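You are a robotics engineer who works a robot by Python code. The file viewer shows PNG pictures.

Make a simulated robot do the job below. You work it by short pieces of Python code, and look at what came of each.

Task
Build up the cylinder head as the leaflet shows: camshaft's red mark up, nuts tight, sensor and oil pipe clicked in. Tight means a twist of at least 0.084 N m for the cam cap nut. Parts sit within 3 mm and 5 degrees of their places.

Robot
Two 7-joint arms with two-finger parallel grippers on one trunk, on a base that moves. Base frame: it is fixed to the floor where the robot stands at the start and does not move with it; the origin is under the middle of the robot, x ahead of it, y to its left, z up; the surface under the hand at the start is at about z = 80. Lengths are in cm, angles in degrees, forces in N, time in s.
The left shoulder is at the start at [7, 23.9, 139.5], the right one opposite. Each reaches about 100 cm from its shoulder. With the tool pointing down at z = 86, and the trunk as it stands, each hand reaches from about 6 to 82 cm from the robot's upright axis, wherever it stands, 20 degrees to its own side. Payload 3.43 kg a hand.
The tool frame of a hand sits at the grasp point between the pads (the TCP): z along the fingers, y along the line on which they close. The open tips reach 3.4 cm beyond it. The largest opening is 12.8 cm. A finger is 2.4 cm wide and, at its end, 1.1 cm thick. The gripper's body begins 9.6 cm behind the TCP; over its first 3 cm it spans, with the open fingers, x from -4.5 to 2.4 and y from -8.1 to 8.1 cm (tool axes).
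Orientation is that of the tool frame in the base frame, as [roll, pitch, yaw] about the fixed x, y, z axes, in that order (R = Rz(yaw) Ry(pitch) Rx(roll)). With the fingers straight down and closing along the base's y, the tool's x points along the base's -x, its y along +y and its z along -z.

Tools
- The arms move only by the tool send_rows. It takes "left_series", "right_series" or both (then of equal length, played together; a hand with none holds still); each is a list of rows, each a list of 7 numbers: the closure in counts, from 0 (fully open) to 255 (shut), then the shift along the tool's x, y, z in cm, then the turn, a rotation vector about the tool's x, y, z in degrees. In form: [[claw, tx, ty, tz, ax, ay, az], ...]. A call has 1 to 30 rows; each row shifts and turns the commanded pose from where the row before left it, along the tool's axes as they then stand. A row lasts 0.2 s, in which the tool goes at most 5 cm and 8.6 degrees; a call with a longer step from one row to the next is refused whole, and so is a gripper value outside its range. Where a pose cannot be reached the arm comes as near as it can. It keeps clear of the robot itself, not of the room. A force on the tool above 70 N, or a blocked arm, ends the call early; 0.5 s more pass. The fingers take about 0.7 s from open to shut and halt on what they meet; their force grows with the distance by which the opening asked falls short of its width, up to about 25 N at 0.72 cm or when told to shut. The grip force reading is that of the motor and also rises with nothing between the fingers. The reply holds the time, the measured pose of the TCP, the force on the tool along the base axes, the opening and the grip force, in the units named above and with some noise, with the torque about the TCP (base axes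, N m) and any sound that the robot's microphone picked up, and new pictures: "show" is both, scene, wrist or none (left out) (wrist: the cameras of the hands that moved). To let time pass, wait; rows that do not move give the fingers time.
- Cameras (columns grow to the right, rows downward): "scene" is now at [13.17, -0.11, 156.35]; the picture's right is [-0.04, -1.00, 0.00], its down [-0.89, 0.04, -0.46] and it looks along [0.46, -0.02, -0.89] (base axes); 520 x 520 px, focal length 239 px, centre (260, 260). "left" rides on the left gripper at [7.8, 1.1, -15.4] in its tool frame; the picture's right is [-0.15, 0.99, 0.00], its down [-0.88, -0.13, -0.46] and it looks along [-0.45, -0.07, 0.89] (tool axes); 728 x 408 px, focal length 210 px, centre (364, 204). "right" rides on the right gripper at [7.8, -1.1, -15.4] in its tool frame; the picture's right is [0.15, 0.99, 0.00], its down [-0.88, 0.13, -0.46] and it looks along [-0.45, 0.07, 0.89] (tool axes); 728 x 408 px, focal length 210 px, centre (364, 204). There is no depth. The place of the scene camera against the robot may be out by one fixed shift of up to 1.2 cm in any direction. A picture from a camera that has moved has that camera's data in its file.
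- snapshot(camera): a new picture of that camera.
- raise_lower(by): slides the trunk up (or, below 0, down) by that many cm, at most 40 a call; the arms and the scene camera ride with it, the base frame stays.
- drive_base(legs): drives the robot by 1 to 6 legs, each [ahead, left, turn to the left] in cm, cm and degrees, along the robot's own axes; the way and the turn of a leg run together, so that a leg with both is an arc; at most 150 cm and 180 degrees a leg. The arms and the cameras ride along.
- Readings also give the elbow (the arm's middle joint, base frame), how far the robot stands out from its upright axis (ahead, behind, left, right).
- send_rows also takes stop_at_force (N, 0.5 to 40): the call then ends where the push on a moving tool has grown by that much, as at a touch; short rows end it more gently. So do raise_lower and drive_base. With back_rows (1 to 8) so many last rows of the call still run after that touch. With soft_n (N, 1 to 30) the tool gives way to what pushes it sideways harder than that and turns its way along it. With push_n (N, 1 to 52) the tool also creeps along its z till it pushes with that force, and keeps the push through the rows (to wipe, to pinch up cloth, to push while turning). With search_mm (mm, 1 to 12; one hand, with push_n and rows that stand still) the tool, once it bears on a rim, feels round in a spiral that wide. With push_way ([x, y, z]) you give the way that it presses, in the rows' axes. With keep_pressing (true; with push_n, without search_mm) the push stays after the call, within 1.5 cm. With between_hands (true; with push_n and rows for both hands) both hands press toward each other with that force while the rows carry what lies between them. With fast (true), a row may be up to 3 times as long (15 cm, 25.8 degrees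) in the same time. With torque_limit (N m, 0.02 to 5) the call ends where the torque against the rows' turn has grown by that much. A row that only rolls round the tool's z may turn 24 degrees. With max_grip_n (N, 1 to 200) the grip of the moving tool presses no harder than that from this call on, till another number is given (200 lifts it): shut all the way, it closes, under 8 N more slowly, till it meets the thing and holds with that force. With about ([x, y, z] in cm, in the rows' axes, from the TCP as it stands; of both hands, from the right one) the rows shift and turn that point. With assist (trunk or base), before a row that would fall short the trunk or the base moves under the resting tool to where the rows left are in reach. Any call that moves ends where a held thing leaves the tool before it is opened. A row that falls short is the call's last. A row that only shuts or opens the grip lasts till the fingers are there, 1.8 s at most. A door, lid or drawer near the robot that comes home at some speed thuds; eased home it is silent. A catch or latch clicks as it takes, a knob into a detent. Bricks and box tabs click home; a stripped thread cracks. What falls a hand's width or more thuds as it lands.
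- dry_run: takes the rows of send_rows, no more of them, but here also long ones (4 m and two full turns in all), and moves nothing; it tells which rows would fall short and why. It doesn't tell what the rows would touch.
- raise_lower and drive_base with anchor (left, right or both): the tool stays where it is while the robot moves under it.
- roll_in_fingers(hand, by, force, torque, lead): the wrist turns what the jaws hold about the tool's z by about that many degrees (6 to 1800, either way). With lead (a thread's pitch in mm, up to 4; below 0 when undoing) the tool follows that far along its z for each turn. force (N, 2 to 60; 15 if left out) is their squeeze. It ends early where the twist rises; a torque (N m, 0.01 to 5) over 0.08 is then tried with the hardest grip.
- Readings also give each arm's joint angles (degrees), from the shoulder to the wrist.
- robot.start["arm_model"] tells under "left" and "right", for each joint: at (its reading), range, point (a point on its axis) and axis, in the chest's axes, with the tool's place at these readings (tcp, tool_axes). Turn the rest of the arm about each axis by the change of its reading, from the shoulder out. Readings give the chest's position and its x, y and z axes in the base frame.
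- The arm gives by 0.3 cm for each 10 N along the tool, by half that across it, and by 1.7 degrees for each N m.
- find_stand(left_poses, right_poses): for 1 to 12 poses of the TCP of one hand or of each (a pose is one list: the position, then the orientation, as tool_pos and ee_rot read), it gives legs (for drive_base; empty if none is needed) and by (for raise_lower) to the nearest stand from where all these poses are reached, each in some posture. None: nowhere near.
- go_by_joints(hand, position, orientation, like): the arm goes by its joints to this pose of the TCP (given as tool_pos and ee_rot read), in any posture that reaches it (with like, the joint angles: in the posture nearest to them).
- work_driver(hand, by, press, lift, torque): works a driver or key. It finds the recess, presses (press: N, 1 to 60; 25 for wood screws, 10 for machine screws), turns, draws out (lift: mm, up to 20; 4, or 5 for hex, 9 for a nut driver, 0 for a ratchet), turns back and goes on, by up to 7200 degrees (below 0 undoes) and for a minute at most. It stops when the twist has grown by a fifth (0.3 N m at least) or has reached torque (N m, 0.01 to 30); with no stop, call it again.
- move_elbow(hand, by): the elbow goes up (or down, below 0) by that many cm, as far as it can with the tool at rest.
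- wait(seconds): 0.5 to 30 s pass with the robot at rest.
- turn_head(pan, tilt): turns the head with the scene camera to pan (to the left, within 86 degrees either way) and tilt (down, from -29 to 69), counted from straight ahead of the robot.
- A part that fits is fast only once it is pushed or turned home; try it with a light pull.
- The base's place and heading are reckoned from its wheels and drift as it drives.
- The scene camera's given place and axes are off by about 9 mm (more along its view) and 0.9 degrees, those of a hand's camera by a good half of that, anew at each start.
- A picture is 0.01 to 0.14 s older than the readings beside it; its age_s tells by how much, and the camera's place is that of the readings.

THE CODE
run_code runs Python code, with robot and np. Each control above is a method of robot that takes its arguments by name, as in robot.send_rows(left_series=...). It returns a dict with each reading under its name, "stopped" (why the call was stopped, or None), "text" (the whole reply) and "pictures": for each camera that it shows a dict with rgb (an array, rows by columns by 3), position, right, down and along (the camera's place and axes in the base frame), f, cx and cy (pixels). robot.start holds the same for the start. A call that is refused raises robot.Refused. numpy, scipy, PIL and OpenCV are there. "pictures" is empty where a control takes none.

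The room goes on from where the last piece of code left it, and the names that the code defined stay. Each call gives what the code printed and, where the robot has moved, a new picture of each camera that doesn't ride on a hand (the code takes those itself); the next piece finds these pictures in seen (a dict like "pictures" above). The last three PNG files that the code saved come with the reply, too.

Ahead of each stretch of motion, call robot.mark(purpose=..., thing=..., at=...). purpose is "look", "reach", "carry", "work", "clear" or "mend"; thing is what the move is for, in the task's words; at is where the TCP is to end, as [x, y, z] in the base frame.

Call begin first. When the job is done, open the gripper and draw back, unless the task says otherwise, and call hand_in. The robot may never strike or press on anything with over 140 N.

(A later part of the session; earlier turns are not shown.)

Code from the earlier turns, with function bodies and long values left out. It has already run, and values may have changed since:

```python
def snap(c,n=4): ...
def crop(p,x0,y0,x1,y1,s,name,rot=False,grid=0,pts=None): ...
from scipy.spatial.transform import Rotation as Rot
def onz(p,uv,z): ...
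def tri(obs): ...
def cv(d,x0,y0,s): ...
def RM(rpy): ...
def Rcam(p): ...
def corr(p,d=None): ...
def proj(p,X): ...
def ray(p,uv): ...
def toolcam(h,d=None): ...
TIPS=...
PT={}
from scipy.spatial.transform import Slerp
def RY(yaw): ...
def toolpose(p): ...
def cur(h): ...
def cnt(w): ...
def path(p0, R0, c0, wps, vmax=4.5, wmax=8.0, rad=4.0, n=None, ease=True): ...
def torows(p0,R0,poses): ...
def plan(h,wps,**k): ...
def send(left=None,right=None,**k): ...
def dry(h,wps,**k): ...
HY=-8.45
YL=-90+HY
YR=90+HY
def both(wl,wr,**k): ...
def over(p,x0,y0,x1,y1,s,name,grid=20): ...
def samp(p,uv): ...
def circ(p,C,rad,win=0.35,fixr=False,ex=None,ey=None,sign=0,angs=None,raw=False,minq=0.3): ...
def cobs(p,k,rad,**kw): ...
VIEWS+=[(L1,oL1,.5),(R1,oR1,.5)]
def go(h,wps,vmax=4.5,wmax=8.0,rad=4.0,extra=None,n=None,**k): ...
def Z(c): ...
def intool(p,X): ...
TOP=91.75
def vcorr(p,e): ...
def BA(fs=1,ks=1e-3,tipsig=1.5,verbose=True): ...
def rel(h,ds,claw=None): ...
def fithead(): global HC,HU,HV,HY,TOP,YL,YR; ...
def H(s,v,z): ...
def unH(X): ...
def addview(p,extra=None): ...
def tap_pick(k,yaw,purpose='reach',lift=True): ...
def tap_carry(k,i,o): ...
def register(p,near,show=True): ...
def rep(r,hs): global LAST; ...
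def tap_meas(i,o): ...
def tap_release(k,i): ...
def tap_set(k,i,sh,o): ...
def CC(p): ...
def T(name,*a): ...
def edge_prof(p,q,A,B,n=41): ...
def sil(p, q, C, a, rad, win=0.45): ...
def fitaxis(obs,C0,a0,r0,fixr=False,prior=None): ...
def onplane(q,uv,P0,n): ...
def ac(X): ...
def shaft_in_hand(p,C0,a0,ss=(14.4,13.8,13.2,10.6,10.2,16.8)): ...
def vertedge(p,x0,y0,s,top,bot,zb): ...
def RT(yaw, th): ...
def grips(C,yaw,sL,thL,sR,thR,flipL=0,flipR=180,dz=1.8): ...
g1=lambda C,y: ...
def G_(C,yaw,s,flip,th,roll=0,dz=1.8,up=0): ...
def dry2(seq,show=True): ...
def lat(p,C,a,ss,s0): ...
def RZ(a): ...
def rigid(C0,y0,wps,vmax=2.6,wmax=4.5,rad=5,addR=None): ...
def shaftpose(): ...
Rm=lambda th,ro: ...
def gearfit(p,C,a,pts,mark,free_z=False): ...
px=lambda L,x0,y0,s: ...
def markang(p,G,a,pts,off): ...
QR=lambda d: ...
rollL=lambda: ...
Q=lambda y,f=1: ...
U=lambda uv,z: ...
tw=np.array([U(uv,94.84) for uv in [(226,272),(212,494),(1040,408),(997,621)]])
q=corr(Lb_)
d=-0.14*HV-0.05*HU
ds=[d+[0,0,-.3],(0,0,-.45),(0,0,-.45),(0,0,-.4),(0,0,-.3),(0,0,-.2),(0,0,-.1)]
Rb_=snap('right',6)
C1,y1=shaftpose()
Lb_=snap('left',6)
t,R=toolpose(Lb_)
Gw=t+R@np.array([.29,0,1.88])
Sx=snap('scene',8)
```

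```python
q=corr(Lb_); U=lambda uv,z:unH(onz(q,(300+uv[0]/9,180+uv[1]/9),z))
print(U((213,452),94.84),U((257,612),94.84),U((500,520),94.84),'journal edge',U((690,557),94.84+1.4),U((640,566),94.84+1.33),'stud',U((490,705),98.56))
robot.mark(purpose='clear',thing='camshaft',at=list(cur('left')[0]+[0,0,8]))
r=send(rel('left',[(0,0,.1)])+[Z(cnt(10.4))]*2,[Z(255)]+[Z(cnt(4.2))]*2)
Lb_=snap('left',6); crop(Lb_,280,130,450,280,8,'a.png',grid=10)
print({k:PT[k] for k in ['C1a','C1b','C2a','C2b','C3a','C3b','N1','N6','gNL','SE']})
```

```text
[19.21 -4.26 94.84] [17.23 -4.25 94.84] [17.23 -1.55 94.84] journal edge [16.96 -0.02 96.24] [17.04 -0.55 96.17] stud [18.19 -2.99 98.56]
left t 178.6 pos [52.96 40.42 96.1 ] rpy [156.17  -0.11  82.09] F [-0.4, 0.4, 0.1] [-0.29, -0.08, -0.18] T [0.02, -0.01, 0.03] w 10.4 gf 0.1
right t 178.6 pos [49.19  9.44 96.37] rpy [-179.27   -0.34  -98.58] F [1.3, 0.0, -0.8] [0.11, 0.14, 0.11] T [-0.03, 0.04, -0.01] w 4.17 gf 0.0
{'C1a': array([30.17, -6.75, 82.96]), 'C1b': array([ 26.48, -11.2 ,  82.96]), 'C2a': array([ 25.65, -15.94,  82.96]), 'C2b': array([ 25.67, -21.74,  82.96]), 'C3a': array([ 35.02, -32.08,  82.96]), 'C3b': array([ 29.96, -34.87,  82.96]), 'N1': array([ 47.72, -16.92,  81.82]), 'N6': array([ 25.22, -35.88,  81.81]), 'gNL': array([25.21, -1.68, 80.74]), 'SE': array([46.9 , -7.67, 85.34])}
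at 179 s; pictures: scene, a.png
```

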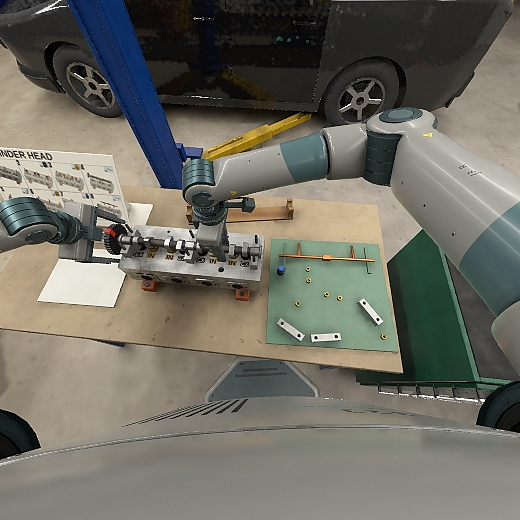

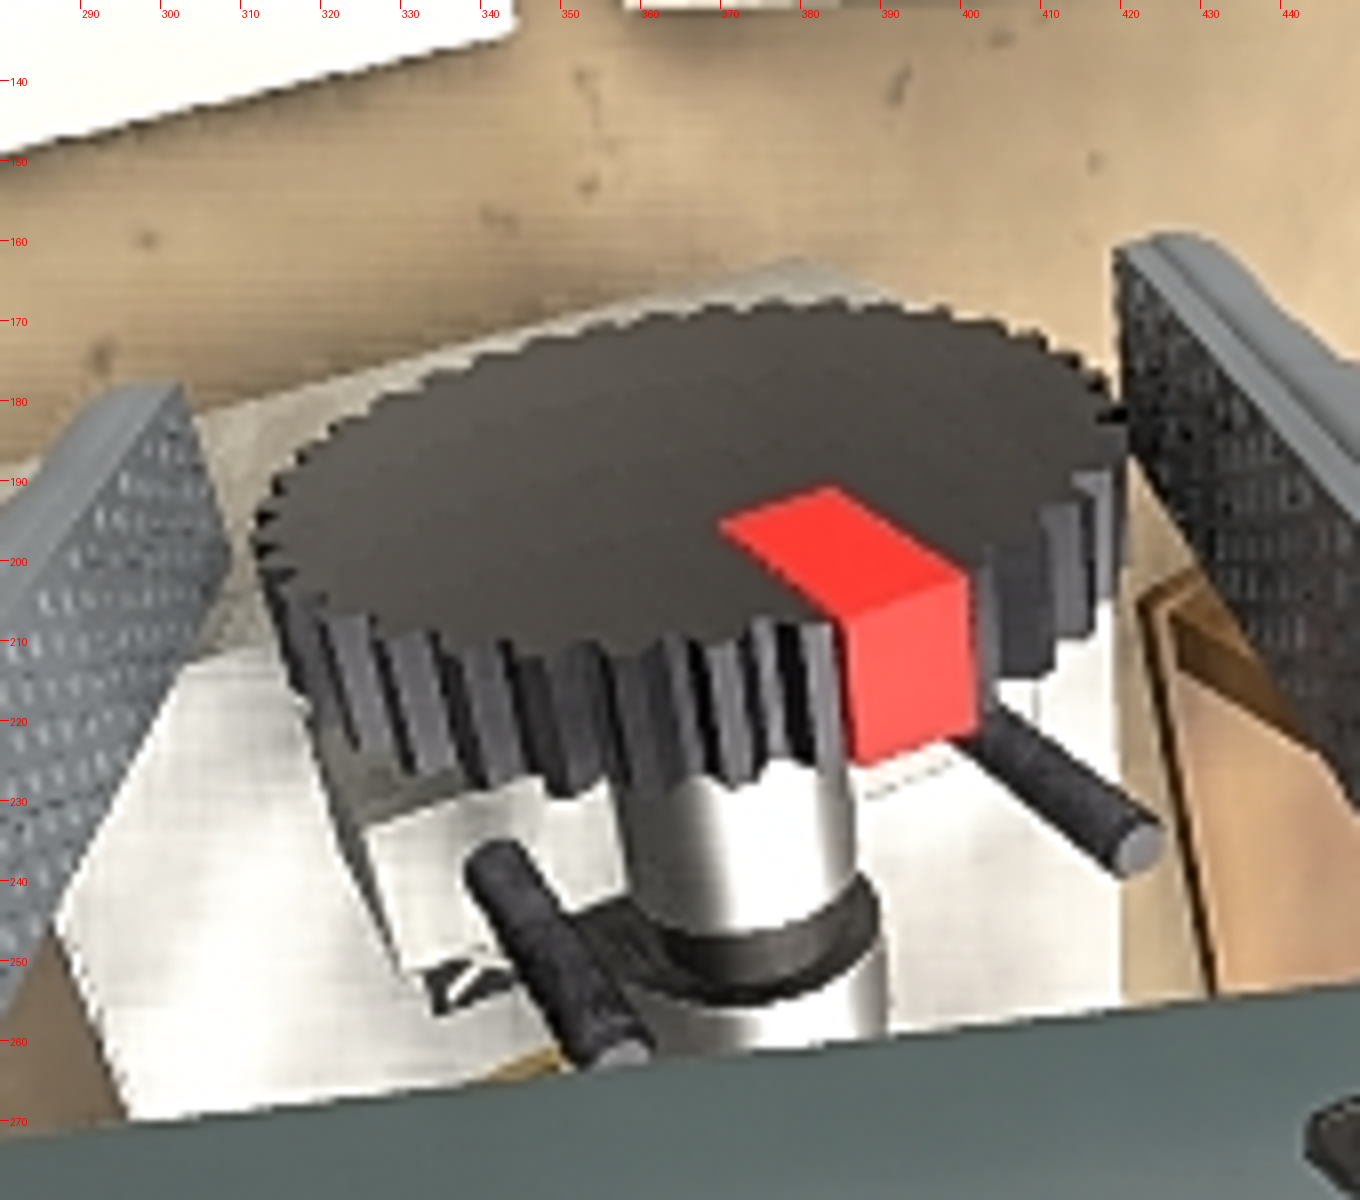

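```python
Gw=H(22.5,0,94.84)+[0,0,0]
markang(Lb_,Gw+(-0.18*HU-0.07*HV),HU,px([(718,524),(835,486),(845,615),(966,573)],280,130,8),.1)
def capof(k):
    a,b=PT[k+'a'],PT[k+'b']; d=a-b; return (a+b)/2,np.degrees(np.arctan2(d[1],d[0]))
for k in ['C1','C2','C3']: print(capof(k))
c1,an1=capof('C1'); c3,an3=capof('C3')
pL,RL=cur('left'); pR,RR=cur('right')
wl=[(pL-RL[:,2]*6+[0,0,2.5],None,None),((45,26,106),RT(45,0),cnt(9.4)),((37,4,102),RY(-10),None),((c1[0]+1,c1[1]+1,94),RY(an1-90),None),((c1[0],c1[1],89),None,None)]
wr=[(pR+[0,0,8.5],None,None),((44,-14,103),RY(200),cnt(7)),((c3[0]+2,c3[1]+2,95),RY(an3+90),cnt(9.6)),((c3[0],c3[1],89),None,None)]
rl,rr=both(wl,wr); print(len(rl),robot.dry_run(left_series=rl,right_series=rr)['text'])
```

```text
[ 0.53  2.17 -0.72  2.15  0.47  4.45 -0.7   4.44]
angle of outer end -1.5 inner -2.5 stripe -0.5
(array([28.33, -8.98, 82.96]), np.float64(50.36846695520979))
(array([ 25.66, -18.84,  82.96]), np.float64(90.23707187984972))
(array([ 32.49, -33.47,  82.96]), np.float64(28.82549181463733))
23 every row is in reach
at 179 s; pictures: scene
```

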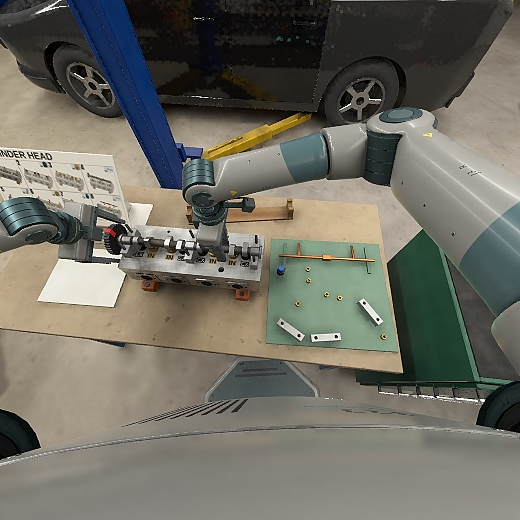

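```python
def spheres(h,t,R):
    s=1 if h=='left' else -1
    L=[((8.6,1.1*s,-16.3),3),((4,0,-19),2.5),((-1,-5.5,-12),4),((-1,0,-12),4),((-1,5.5,-12),4),((0,0,-21),5.5),((0,0,-28),6),((0,4,-3),3),((0,-4,-3),3)]
    return np.array([t+R@np.array(c) for c,r in L]),np.array([r for c,r in L])
def play(h,rows):
    t,R=cur(h); out=[]
    for r in rows:
        t=t+R@np.array(r[1:4]); R=R@Rot.from_rotvec(np.radians(r[4:7])).as_matrix(); out.append((t,R))
    return out
def clear2(rl,rr):
    A=play('left',rl) if rl else [cur('left')]*len(rr); B=play('right',rr) if rr else [cur('right')]*len(rl); m=[]
    for a,b in zip(A,B):
        (p,r),(q,s)=spheres('left',*a),spheres('right',*b); m.append((np.linalg.norm(p[:,None]-q[None],axis=2)-r[:,None]-s[None]).min())
    return np.round(m,1)
cl=clear2(rl,rr); print(cl); assert cl.min()>2
robot.mark(purpose='reach',thing='cam caps',at=[c1[0],c1[1],84.8])
r=send(rl,rr)
La=snap('left',5);Ra=snap('right',5)
over(La,240,60,500,270,5,'a.png'); over(Ra,240,60,500,270,5,'b.png')
```

```text
[21.1 21.3 21.2 20.9 20.5 20.  19.4 18.9 18.4 17.7 16.6 15.3 14.2 13.4 12.9 12.7 12.8 11.3  9.5  8.1  6.5  6.7  7.1]
left t 184.6 pos [28.2  -8.79 89.21] rpy [179.9    0.02 -39.83] F [0.1, 0.3, -0.1]  T [0.02, -0.01, 0.01] w 9.32 gf 0.0
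right t 184.6 pos [ 32.21 -33.46  88.94] rpy [179.8   -0.12 118.85] F [0.8, -0.6, -0.4]  T [0.03, 0.01, -0.02] w 9.6 gf 0.0
at 185 s; pictures: scene, a.png, b.png
```

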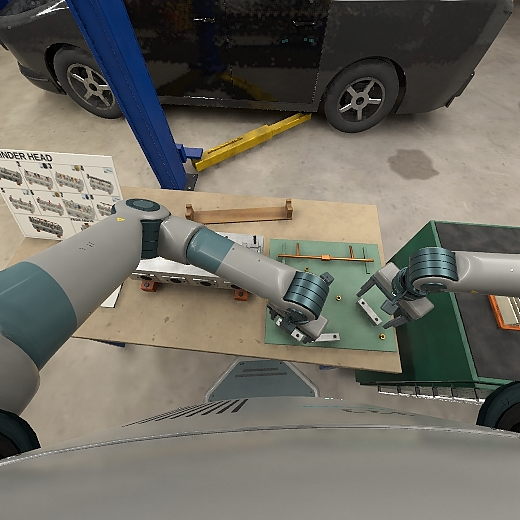

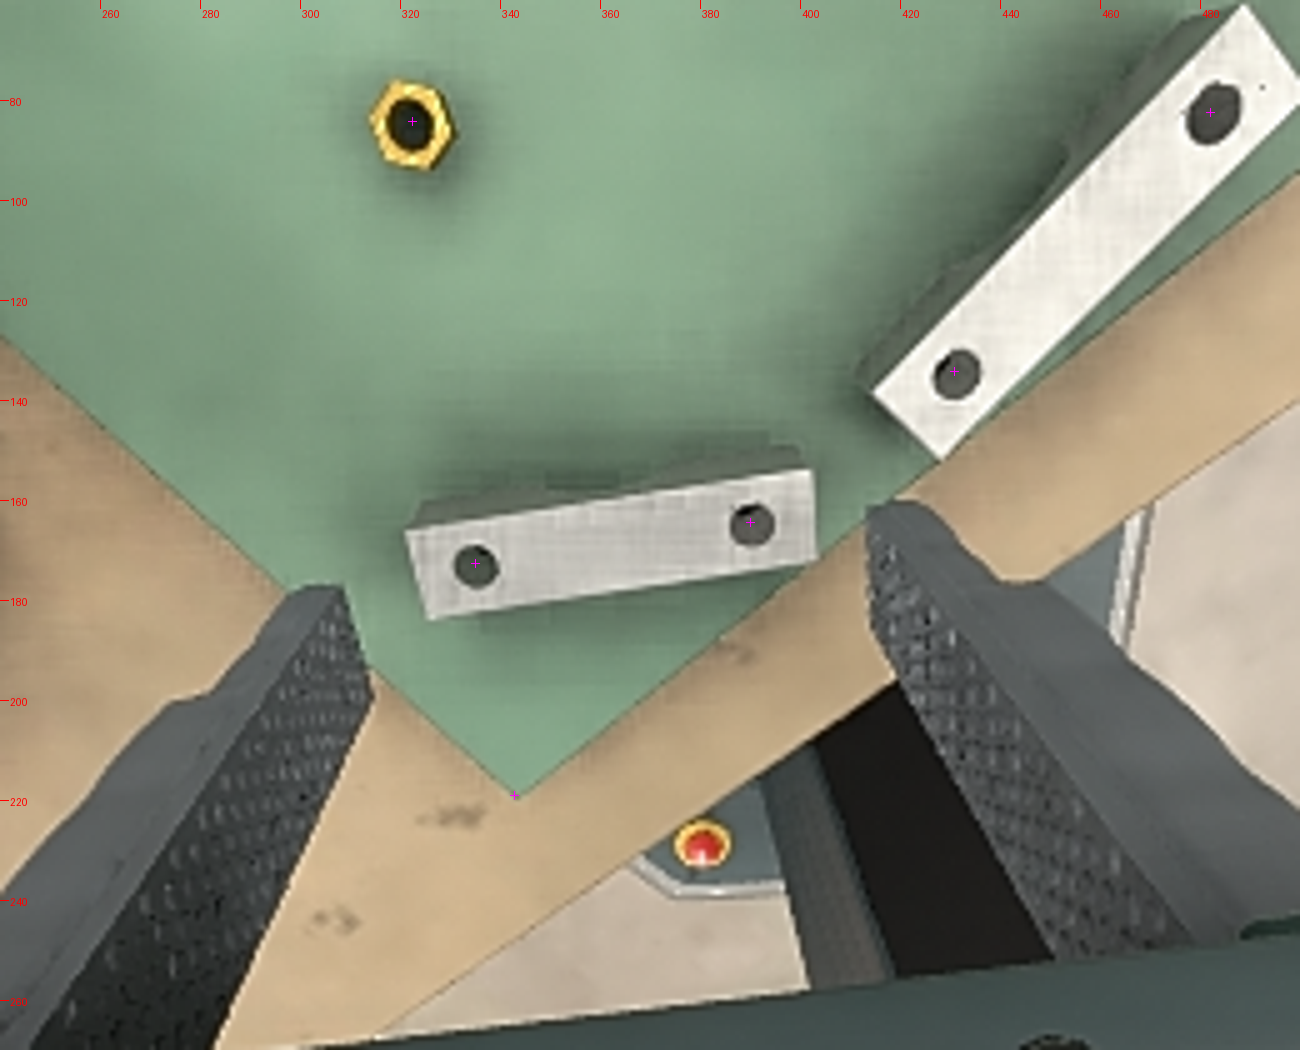

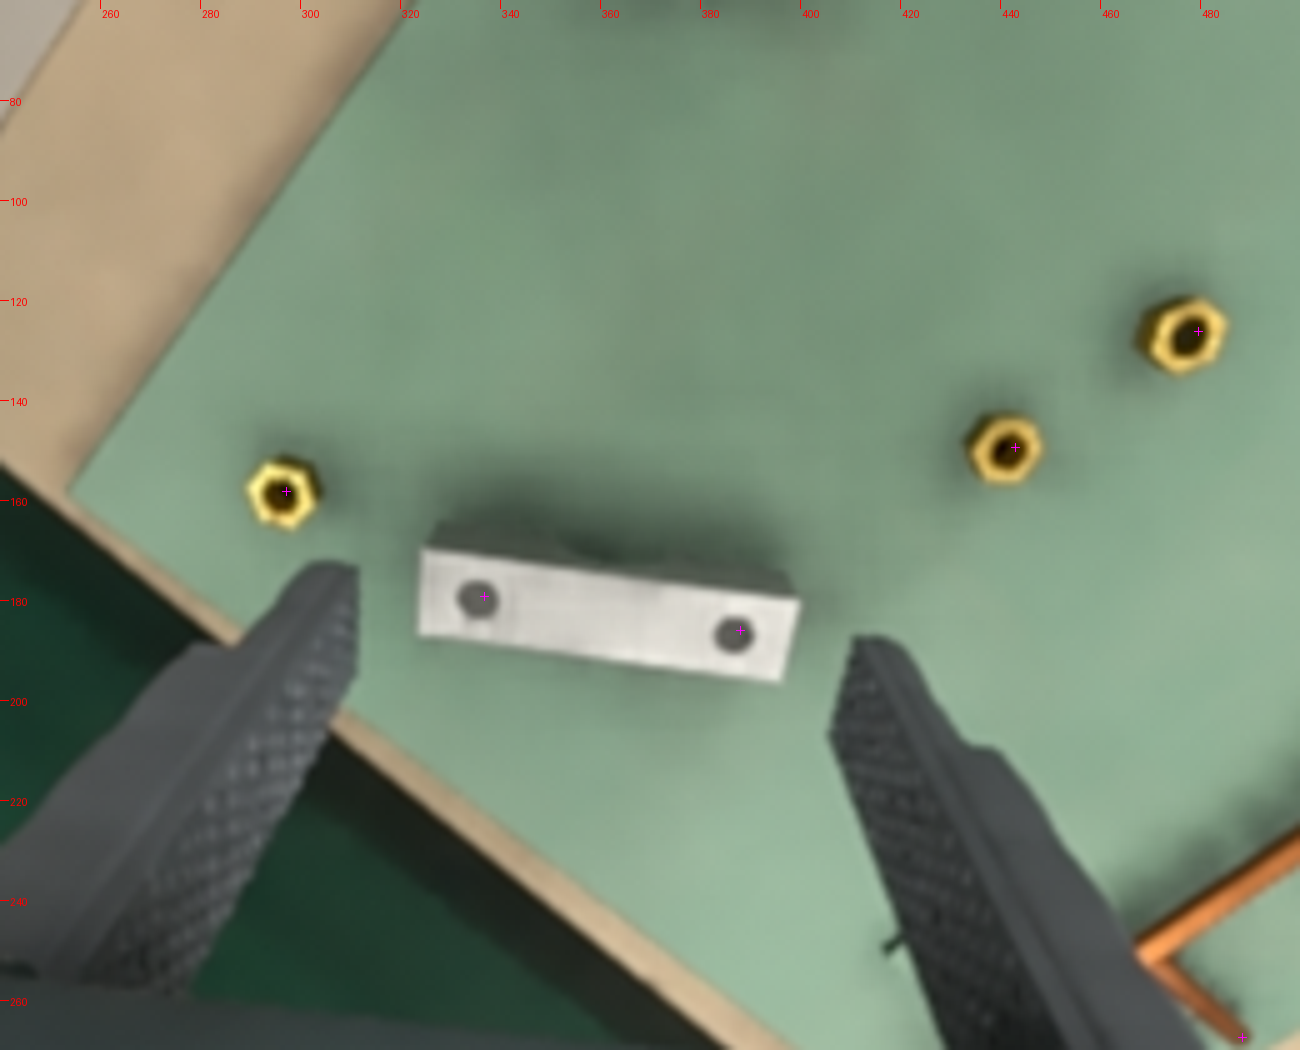

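```python
oa={k:cobs(La,k,.47,sign=1,win=.25) for k in ['C1a','C1b','C2a','C2b']}; oa['N3']=cobs(La,'N3',.42,sign=1,win=.2); oa['gNL']=(240+517/5,60+798/5)
ob={k:cobs(Ra,k,.47,sign=1,win=.25) for k in ['C3a','C3b']}
for k in ['N4','N5','N6']: ob[k]=cobs(Ra,k,.42,sign=1,win=.25)
VIEWS+=[(La,oa,.4),(Ra,ob,.4)]
oc={'PR':cobs(Rb_,'PR',.45,sign=1,win=.25),'SH':cobs(Rb_,'SH',.86,sign=1,win=.25),'sFR':(300+178/6,30+254/6),'sNR':(300+765/6,30+350/6)}
VIEWS.append((Rb_,oc,.4))
BA(fs=2); fithead()
for h in TIPS: print('tips',h,(proj(toolcam(h),[a for a,b in TIPS[h]])-np.array([b for a,b in TIPS[h]])).ravel())
for k in ['C1a','C1b','C2a','C2b','C3a','C3b','N1','N2','N3','N4','N5','N6','gNL','gFL','SE']: print(k,PT[k])
for p,ks in [(La,['C1a','C1b']),(Ra,['C3a','C3b'])]:
    for k in ks: print(circ(p,PT[k],.47,sign=1,win=.2))
cs=np.array([onz(CC(La),(240+u/5,60+v/5),PT['C1a'][2]) for u,v in [(405,531),(429,620),(818,558),(811,468)]]); print(np.linalg.norm(cs-np.roll(cs,1,0),axis=1))
print(vertedge(La,240,60,5,(811,468),(795,445),PT['gNL'][2]))
```

```text
cost 80.91313674981546 609
left [ 0.14  0.48  0.92 -0.33  0.23  0.25  0.07 -0.  ]
right [ 0.39 -0.2  -0.64  0.13 -0.08  0.13 -0.47 -0.  ]
scene [-0.12 -0.44  2.62 -0.46 -0.37  0.32  0.31 -0.  ]
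left rms 0.14 [-0.01 -0.04  0.03 -0.08  0.04 -0.  ] {}
right rms 0.16 [ 0.03  0.03  0.03  0.01 -0.   -0.03] {}
scene rms 0.14 [-0.  0.  0. -0.  0. -0.] {}
left rms 0.14 [ 0.03 -0.03 -0.01  0.01 -0.03 -0.01] {}
right rms 0.12 [-0.02 -0.06  0.   -0.04  0.02  0.04] {}
left rms 0.14 [-0.02  0.01 -0.04 -0.07 -0.   -0.01] {}
left rms 0.09 [-0.12  0.04 -0.02  0.02  0.03 -0.03] {}
left rms 0.04 [ 0.07  0.05  0.03  0.01 -0.01  0.02] {}
left rms 0.15 [ 0.03 -0.04  0.05 -0.05 -0.01 -0.01] {}
left rms 0.13 [-0.13 -0.04 -0.03  0.03  0.05  0.02] {}
left rms 0.19 [0.02 0.05 0.05 0.1  0.07 0.05] {}
left rms 0.06 [ 0.01  0.01 -0.04  0.02  0.   -0.03] {}
right rms 0.05 [ 0.02  0.07 -0.    0.03 -0.01  0.  ] {}
right rms 0.05 [ 0.02 -0.05 -0.02 -0.01 -0.   -0.02] {}
head [50.48 18.45 -8.62] 92.03917145637354 [-0.    0.   -0.02 -0.01 -0.02 -0.   -0.03 -0.01 -0.02  0.01 -0.01  0.01 -0.01  0.02 -0.02 -0.    0.06 -0.02  0.08  0.  ]
tips left [ 0.73 -1.12  1.54  0.6  -1.53  0.12 -1.55 -0.68]
tips right [ 1.47 -0.15  0.97  1.06 -0.79 -1.03 -2.08  0.5 ]
C1a [30.1  -6.74 82.99]
C1b [ 26.4  -11.2   82.99]
C2a [ 25.56 -15.94  82.99]
C2b [ 25.6  -21.75  82.99]
C3a [ 34.94 -32.1   82.99]
C3b [ 29.87 -34.87  82.99]
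N1 [ 47.65 -16.94  81.85]
N2 [ 43.59 -16.53  81.85]
N3 [ 36.07 -12.24  81.85]
N4 [ 38.62 -21.53  81.84]
N5 [ 37.35 -25.47  81.85]
N6 [ 25.13 -35.9   81.84]
gNL [25.13 -1.69 80.73]
gFL [60.75 -5.55 80.72]
SE [46.83 -7.68 85.34]
(array([30.09, -6.74, 82.99]), np.float64(0.4668687858195607), 0.011824154801561793, 72)
(array([ 26.38, -11.21,  82.99]), np.float64(0.46546538067119364), 0.010329781147661282, 72)
(array([ 34.93, -32.19,  82.99]), np.float64(0.43530052017949805), 0.017772991516647657, 72)
(array([ 29.85, -34.94,  82.99]), np.float64(0.4573989990020525), 0.012396909160115266, 72)
[8.35 1.99 8.34 1.91]
(array([ 26.29, -12.81,  80.73]), array([ 26.29, -12.82,  82.77]))
at 185 s; pictures: none, as the robot has not moved
```

```python
ZC=82.97
def holes(p,Xa,Xb,win=.25):
    a=circ(p,Xa,.46,sign=1,win=win); b=circ(p,Xb,.46,sign=1,win=win); d=a[0]-b[0]
    print('  holes',a[1:],b[1:],'dist %.2f'%np.linalg.norm(d)); return (a[0]+b[0])/2,np.degrees(np.arctan2(d[1],d[0])),a[0],b[0]
def descend_rows(h,p,tg,Rt,claw,fr=(.3,.35,.23,.12)):
    t,R=toolpose(p); d=np.array(tg)-t; poses=[]; cum=np.cumsum(fr); lat_=np.minimum(1,np.arange(1,len(fr)+1)/2)
    sl=Slerp([0,1],Rot.from_matrix([R,Rt]))
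    for c,l in zip(cum,lat_): poses.append((t+d*[l,l,c],sl(l).as_matrix(),claw))
    return torows(t,R,poses)
cl_,al,_,_=holes(La,PT['C1a'],PT['C1b']); cr_,ar,_,_=holes(Ra,PT['C3a'],PT['C3b'])
rl=descend_rows('left',La,[cl_[0],cl_[1],ZC+1.8],RY(al-90),cnt(9.3)); rr=descend_rows('right',Ra,[cr_[0],cr_[1],ZC+1.9],RY(ar+90),cnt(9.5))
r=send(rl,rr,stop_at_force=8); assert not r['stopped']
r=send([Z(255)]*2,[Z(255)]*2)
def cap_in_hand(h,p,zt):
    t,R=toolpose(p); q=toolcam(h); o=[]
    for y in (-2.9,2.9):
        C=circ({**p,**q},[0,y,zt],.46,sign=1,win=.3,raw=True); o.append(C[0]); print('  ',C)
    return np.array(o)
La=snap('left',4);Ra=snap('right',4)
hl=cap_in_hand('left',La,cur('left')[0][2]-ZC); hr=cap_in_hand('right',Ra,cur('right')[0][2]-ZC)
crop(np.concatenate([La['rgb'][130:240,280:450],Ra['rgb'][130:240,280:450]],0),0,0,170,220,6,'a.png')
```

```text
holes (np.float64(0.4672480619836289), 0.012170865678199083, 72) (np.float64(0.46571185349352007), 0.010447397420048382, 72) dist 5.81
  holes (np.float64(0.43581822702580525), 0.01667949263121557, 72) (np.float64(0.45760303455394885), 0.011834030962634634, 72) dist 5.77
left t 187.0 pos [28.13 -9.13 84.82] rpy [179.92  -0.05 -39.91] F [-0.4, 0.1, 0.5]  T [-0.04, 0.0, -0.02] w 9.32 gf 0.0
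right t 187.0 pos [ 32.28 -33.49  84.91] rpy [179.84  -0.24 118.33] F [-0.4, 0.1, 0.8]  T [0.03, 0.04, -0.03] w 9.48 gf 0.0
left t 187.9 pos [28.02 -9.15 84.91] rpy [-179.95   -0.09  -39.73] F [0.0, -0.3, -0.2] [0.14, 0.03, -0.08] T [-0.01, 0.0, -0.02] w 8.31 gf 24.4
right t 187.9 pos [ 32.47 -33.56  84.94] rpy [-179.94    0.09  118.35] F [-0.6, 1.1, -0.1] [-0.28, 0.1, 0.08] T [0.02, 0.01, 0.03] w 8.33 gf 25.4
   (array([-0.06, -2.92,  1.94]), np.float64(0.47851938199138117), 0.007099373415801219, 72)
   (array([-0.05,  2.92,  1.94]), np.float64(0.4843205263821119), 0.010406123489700603, 70)
   (array([-0.01, -2.9 ,  1.97]), np.float64(0.45553951355625516), 0.012422853662259897, 72)
   (array([-0.  ,  2.9 ,  1.97]), np.float64(0.444401199936325), 0.00724319624513467, 72)
at 188 s; pictures: scene, a.png
```

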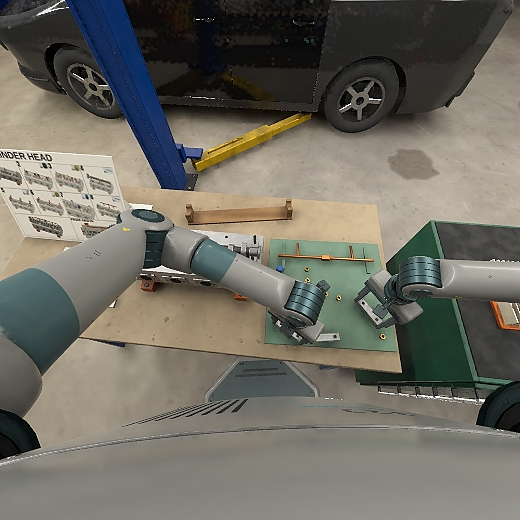

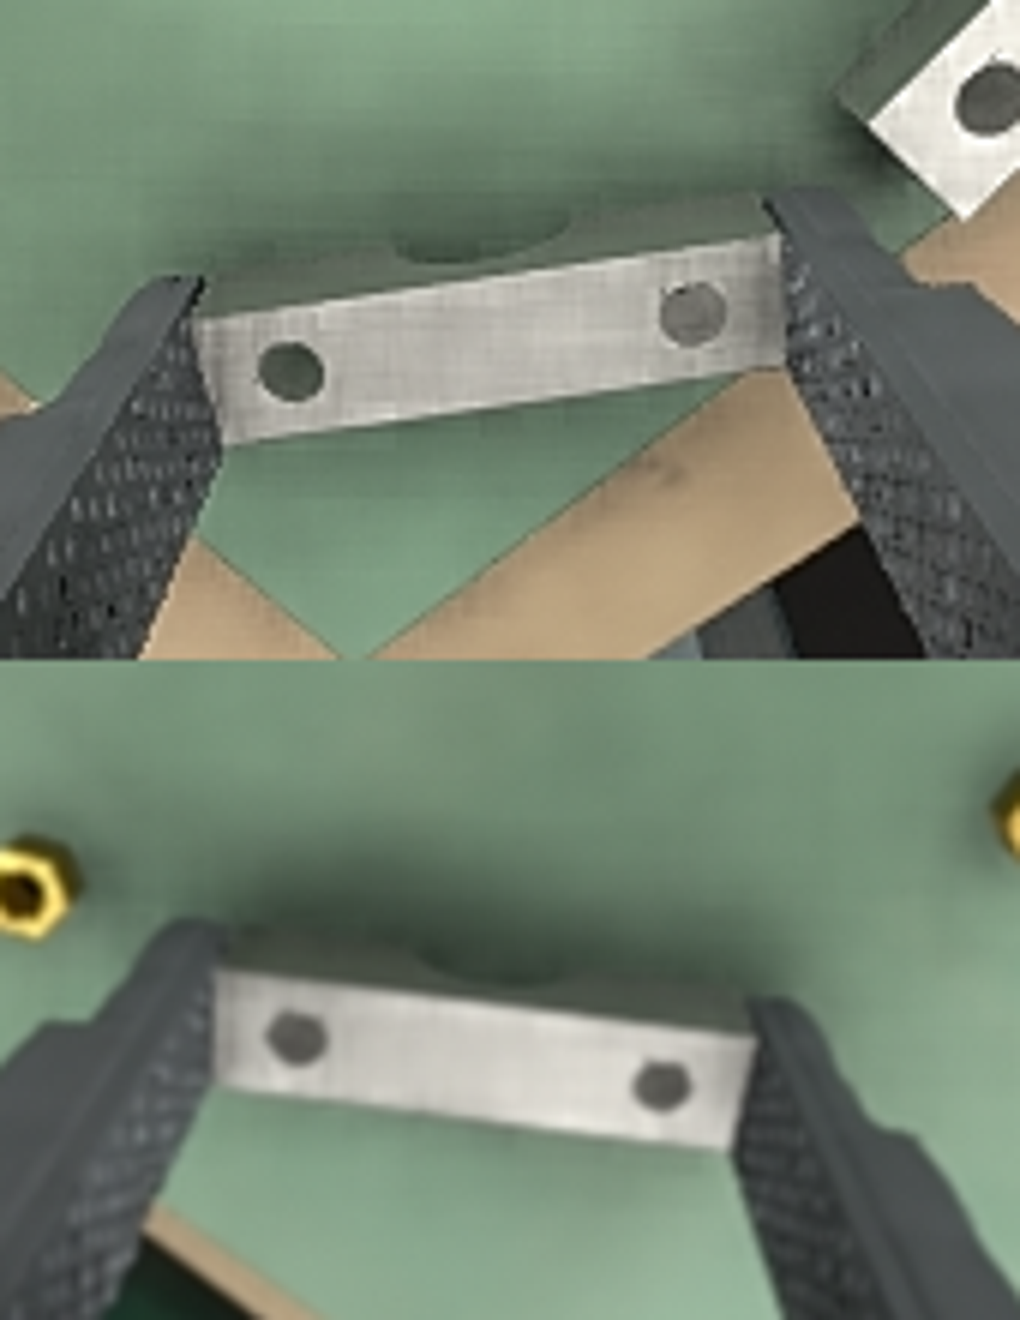

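```python
ZH=103.6
tl=H(18.4,0,ZH)-RY(YL)@np.array([hl[:,0].mean(),0,0]); tr=H(-18.4,0,ZH)-RY(YR)@np.array([hr[:,0].mean(),0,0])
pL,_=cur('left');pR,_=cur('right')
rl=plan('left',[(pL+[.5,.5,7],None,None),((38,8,105),RY(-70),None),(tl+[0,0,2.5],RY(YL),None),(tl,None,None)],vmax=4)
rr=plan('right',[(pR+[.3,.3,7],None,None),((43,-14,105),RY(95),None),(tr+[0,0,2.5],RY(YR),None),(tr,None,None)],vmax=3.5)
n=max(len(rl),len(rr)+3); rr=[Z(255)]*(n-len(rr))+rr; rl+=[Z(255)]*(n-len(rl))
cl=clear2(rl,rr); print(n,cl,robot.dry_run(left_series=rl,right_series=rr)['text']); assert cl.min()>3
robot.mark(purpose='carry',thing='cam caps',at=list(H(18.4,0,99)))
r=send(rl,rr)
def cap_meas(h,s0,zt,name):
    p=snap(h,5); hh=cap_in_hand(h,p,zt); t,R=toolpose(p); ds=[]
    for k,X,rd in [('PL',H(9.2,5.9,TOP),.45),('PR',H(-9.2,5.9,TOP),.45),('SH',H(-9.2,-5.2,TOP),.86)]:
        uv=proj(corr(p),X)
        if not(10<uv[0]<718 and 8<uv[1]<215): continue
        C,r_,e,n=circ(p,X,rd,sign=1,win=.25); print('  ',k,(C-X)[:2],'%.2f'%r_,n)
        if n>55 and abs(r_-rd)<.05: ds.append(C-X)
    d=np.mean(ds,0) if ds else np.zeros(3)
    W=np.array([t+R@(x+[0,0,2.2]) for x in hh]); sh=H(s0,0,98.56)+d-W.mean(0); v=W[1]-W[0]; dy=(HY-np.degrees(np.arctan2(v[1],v[0]))+90)%180-90
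    print(h,'shift',sh,'yaw %.2f'%dy,'n',len(ds))
    crop(p,270,80,460,240,6,name,pts=[proj(corr(p),H(s0+a,b,94.84)+d) for a in(-1,1) for b in (-4.17,4.17)]+[proj(corr(p),H(s0+.4*np.cos(a),b+.4*np.sin(a),94.84)+d) for a in np.arange(0,6.3,.785) for b in (-2.9,2.9)])
    return sh,dy,p
shl,dyl,La=cap_meas('left',18.4,1.93,'a.png'); shr,dyr,Ra=cap_meas('right',-18.4,1.97,'b.png')
```

```text
19 [ 7.1  7.8 10.1 13.  15.1 15.8 15.6 15.3 15.  14.9 14.9 15.2 15.6 15.9 16.1 16.3 15.9 13.7 13.5] every row is in reach
left t 193.0 pos [ 53.36  36.65 103.29] rpy [179.99  -0.21 -98.6 ] F [-0.3, 0.4, -0.2]  T [0.0, 0.02, 0.03] w 8.31 gf 25.5
right t 193.0 pos [ 47.67   0.28 103.5 ] rpy [179.7   -0.13  81.58] F [-0.5, -0.2, -0.7]  T [0.01, 0.03, 0.0] w 8.33 gf 25.4
   (array([-0.08, -2.92,  1.93]), np.float64(0.461837317684014), 0.008934567276800531, 72)
   (array([-0.07,  2.92,  1.93]), np.float64(0.4641186240927544), 0.008994364441424985, 72)
   PL [ 0.02 -0.03] 0.45 72
left shift [-0.1 -0.1 -0.6] yaw -0.17 n 1
   (array([-0.02, -2.9 ,  1.97]), np.float64(0.4273795284540553), 0.008496497003512238, 72)
   (array([-0.01,  2.9 ,  1.97]), np.float64(0.42836419626328964), 0.008540936942910943, 72)
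   PR [ 0.07 -0.04] 0.39 72
   SH [ 0.08 -0.06] 0.82 72
right shift [ 0.11 -0.08 -0.77] yaw -0.32 n 1
at 193 s; pictures: scene, a.png, b.png
```

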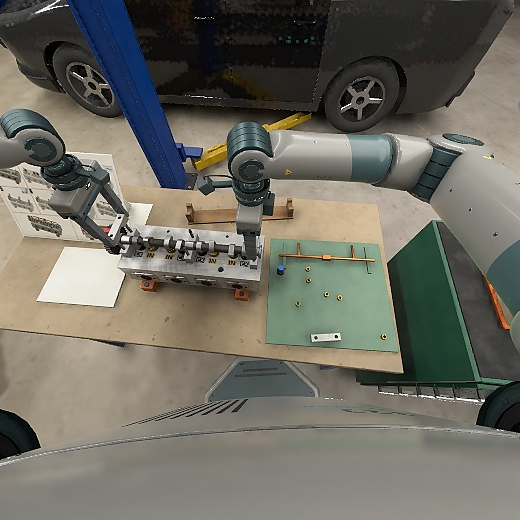

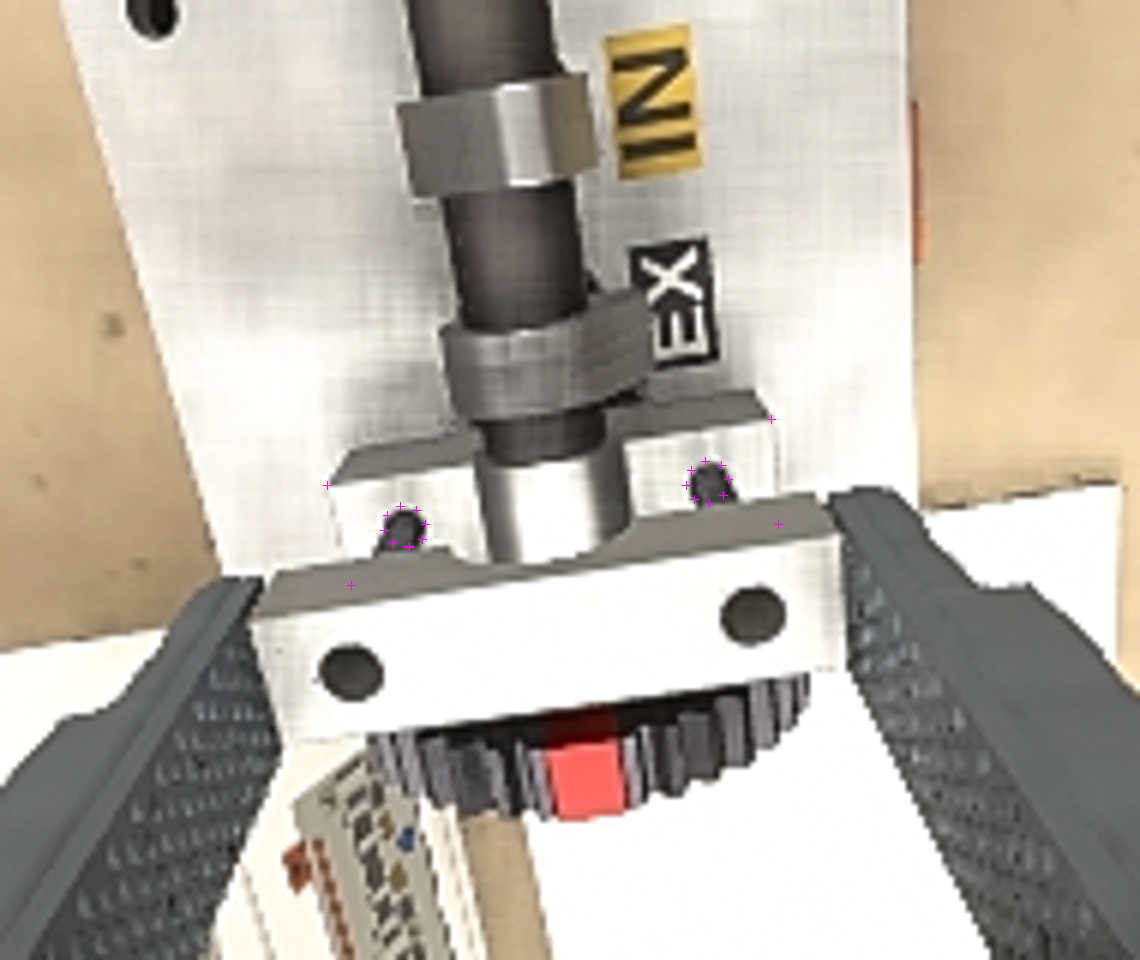

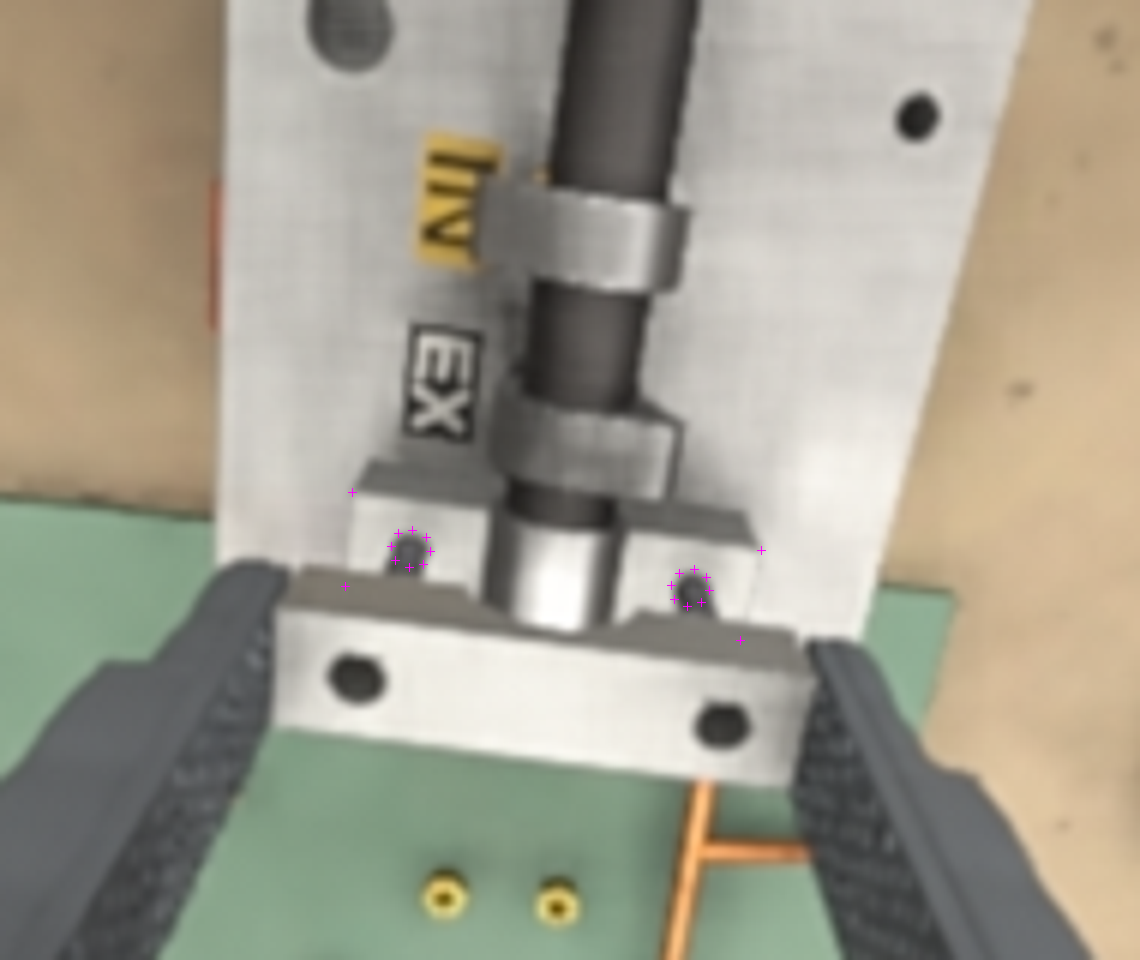

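```python
def relyaw(h,ds,dy):
    rows=rel(h,ds); rows[0][6]=-dy   # tool z points down
    return rows
def two(sh,dz): return [(sh[0]*.6,sh[1]*.6,dz*.5),(sh[0]*.2,sh[1]*.2,dz*.5)]
r=send(relyaw('left',two(shl,shl[2]+.2),dyl),relyaw('right',two(shr,shr[2]+.2),dyr))
shl,dyl,La=cap_meas('left',18.4,1.93,'a.png'); shr,dyr,Ra=cap_meas('right',-18.4,1.97,'b.png')
assert max(np.hypot(*shl[:2]),np.hypot(*shr[:2]))<.2
def ins(sh): return [(sh[0],sh[1],0),(0,0,-.2),(0,0,-.3),(0,0,-.4)]+[(0,0,-.5)]*6+[(0,0,sh[2]+.13)]
r=send(rel('left',ins(shl)),rel('right',ins(shr)),stop_at_force=8)
La=snap('left',4);Ra=snap('right',4)
crop(np.concatenate([La['rgb'][130:240,280:450],Ra['rgb'][130:240,280:450]],0),0,0,170,220,6,'c.png')
```

```text
left t 193.8 pos [ 53.22  36.7  102.95] rpy [179.88  -0.05 -98.68] F [-0.8, 0.3, -1.6]  T [-0.01, 0.0, -0.01] w 8.31 gf 24.8
right t 193.8 pos [ 47.65   0.14 102.78] rpy [179.75   0.07  81.08] F [-0.4, -1.1, -0.8]  T [0.01, -0.01, 0.0] w 8.33 gf 25.0
   (array([-0.08, -2.92,  1.93]), np.float64(0.46403649709517775), 0.00822310043319796, 72)
   (array([-0.07,  2.92,  1.93]), np.float64(0.4654033461844112), 0.008848364382388035, 72)
   PL [-0.02  0.01] 0.44 72
left shift [-0.   -0.12 -0.26] yaw -0.07 n 1
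   (array([-0.02, -2.9 ,  1.97]), np.float64(0.42523035070140663), 0.009230798055212791, 72)
   (array([-0.01,  2.9 ,  1.97]), np.float64(0.42701664403264694), 0.008372144332636972, 72)
   PR [-0.02 -0.12] 0.40 72
   SH [ 0.08 -0.14] 0.82 72
right shift [ 0.14 -0.01 -0.05] yaw 0.19 n 1
left t 196.6 pos [53.3  36.57 98.99] rpy [179.89   0.02 -98.76] F [1.8, 1.3, 0.5]  T [0.05, -0.03, -0.04] w 8.31 gf 25.0
right t 196.6 pos [47.88  0.21 98.98] rpy [-179.92   -0.1    81.25] F [-3.9, 0.5, 1.4]  T [0.06, 0.15, 0.03] w 8.33 gf 25.0
at 197 s; pictures: scene, a.png, b.png, c.png
```

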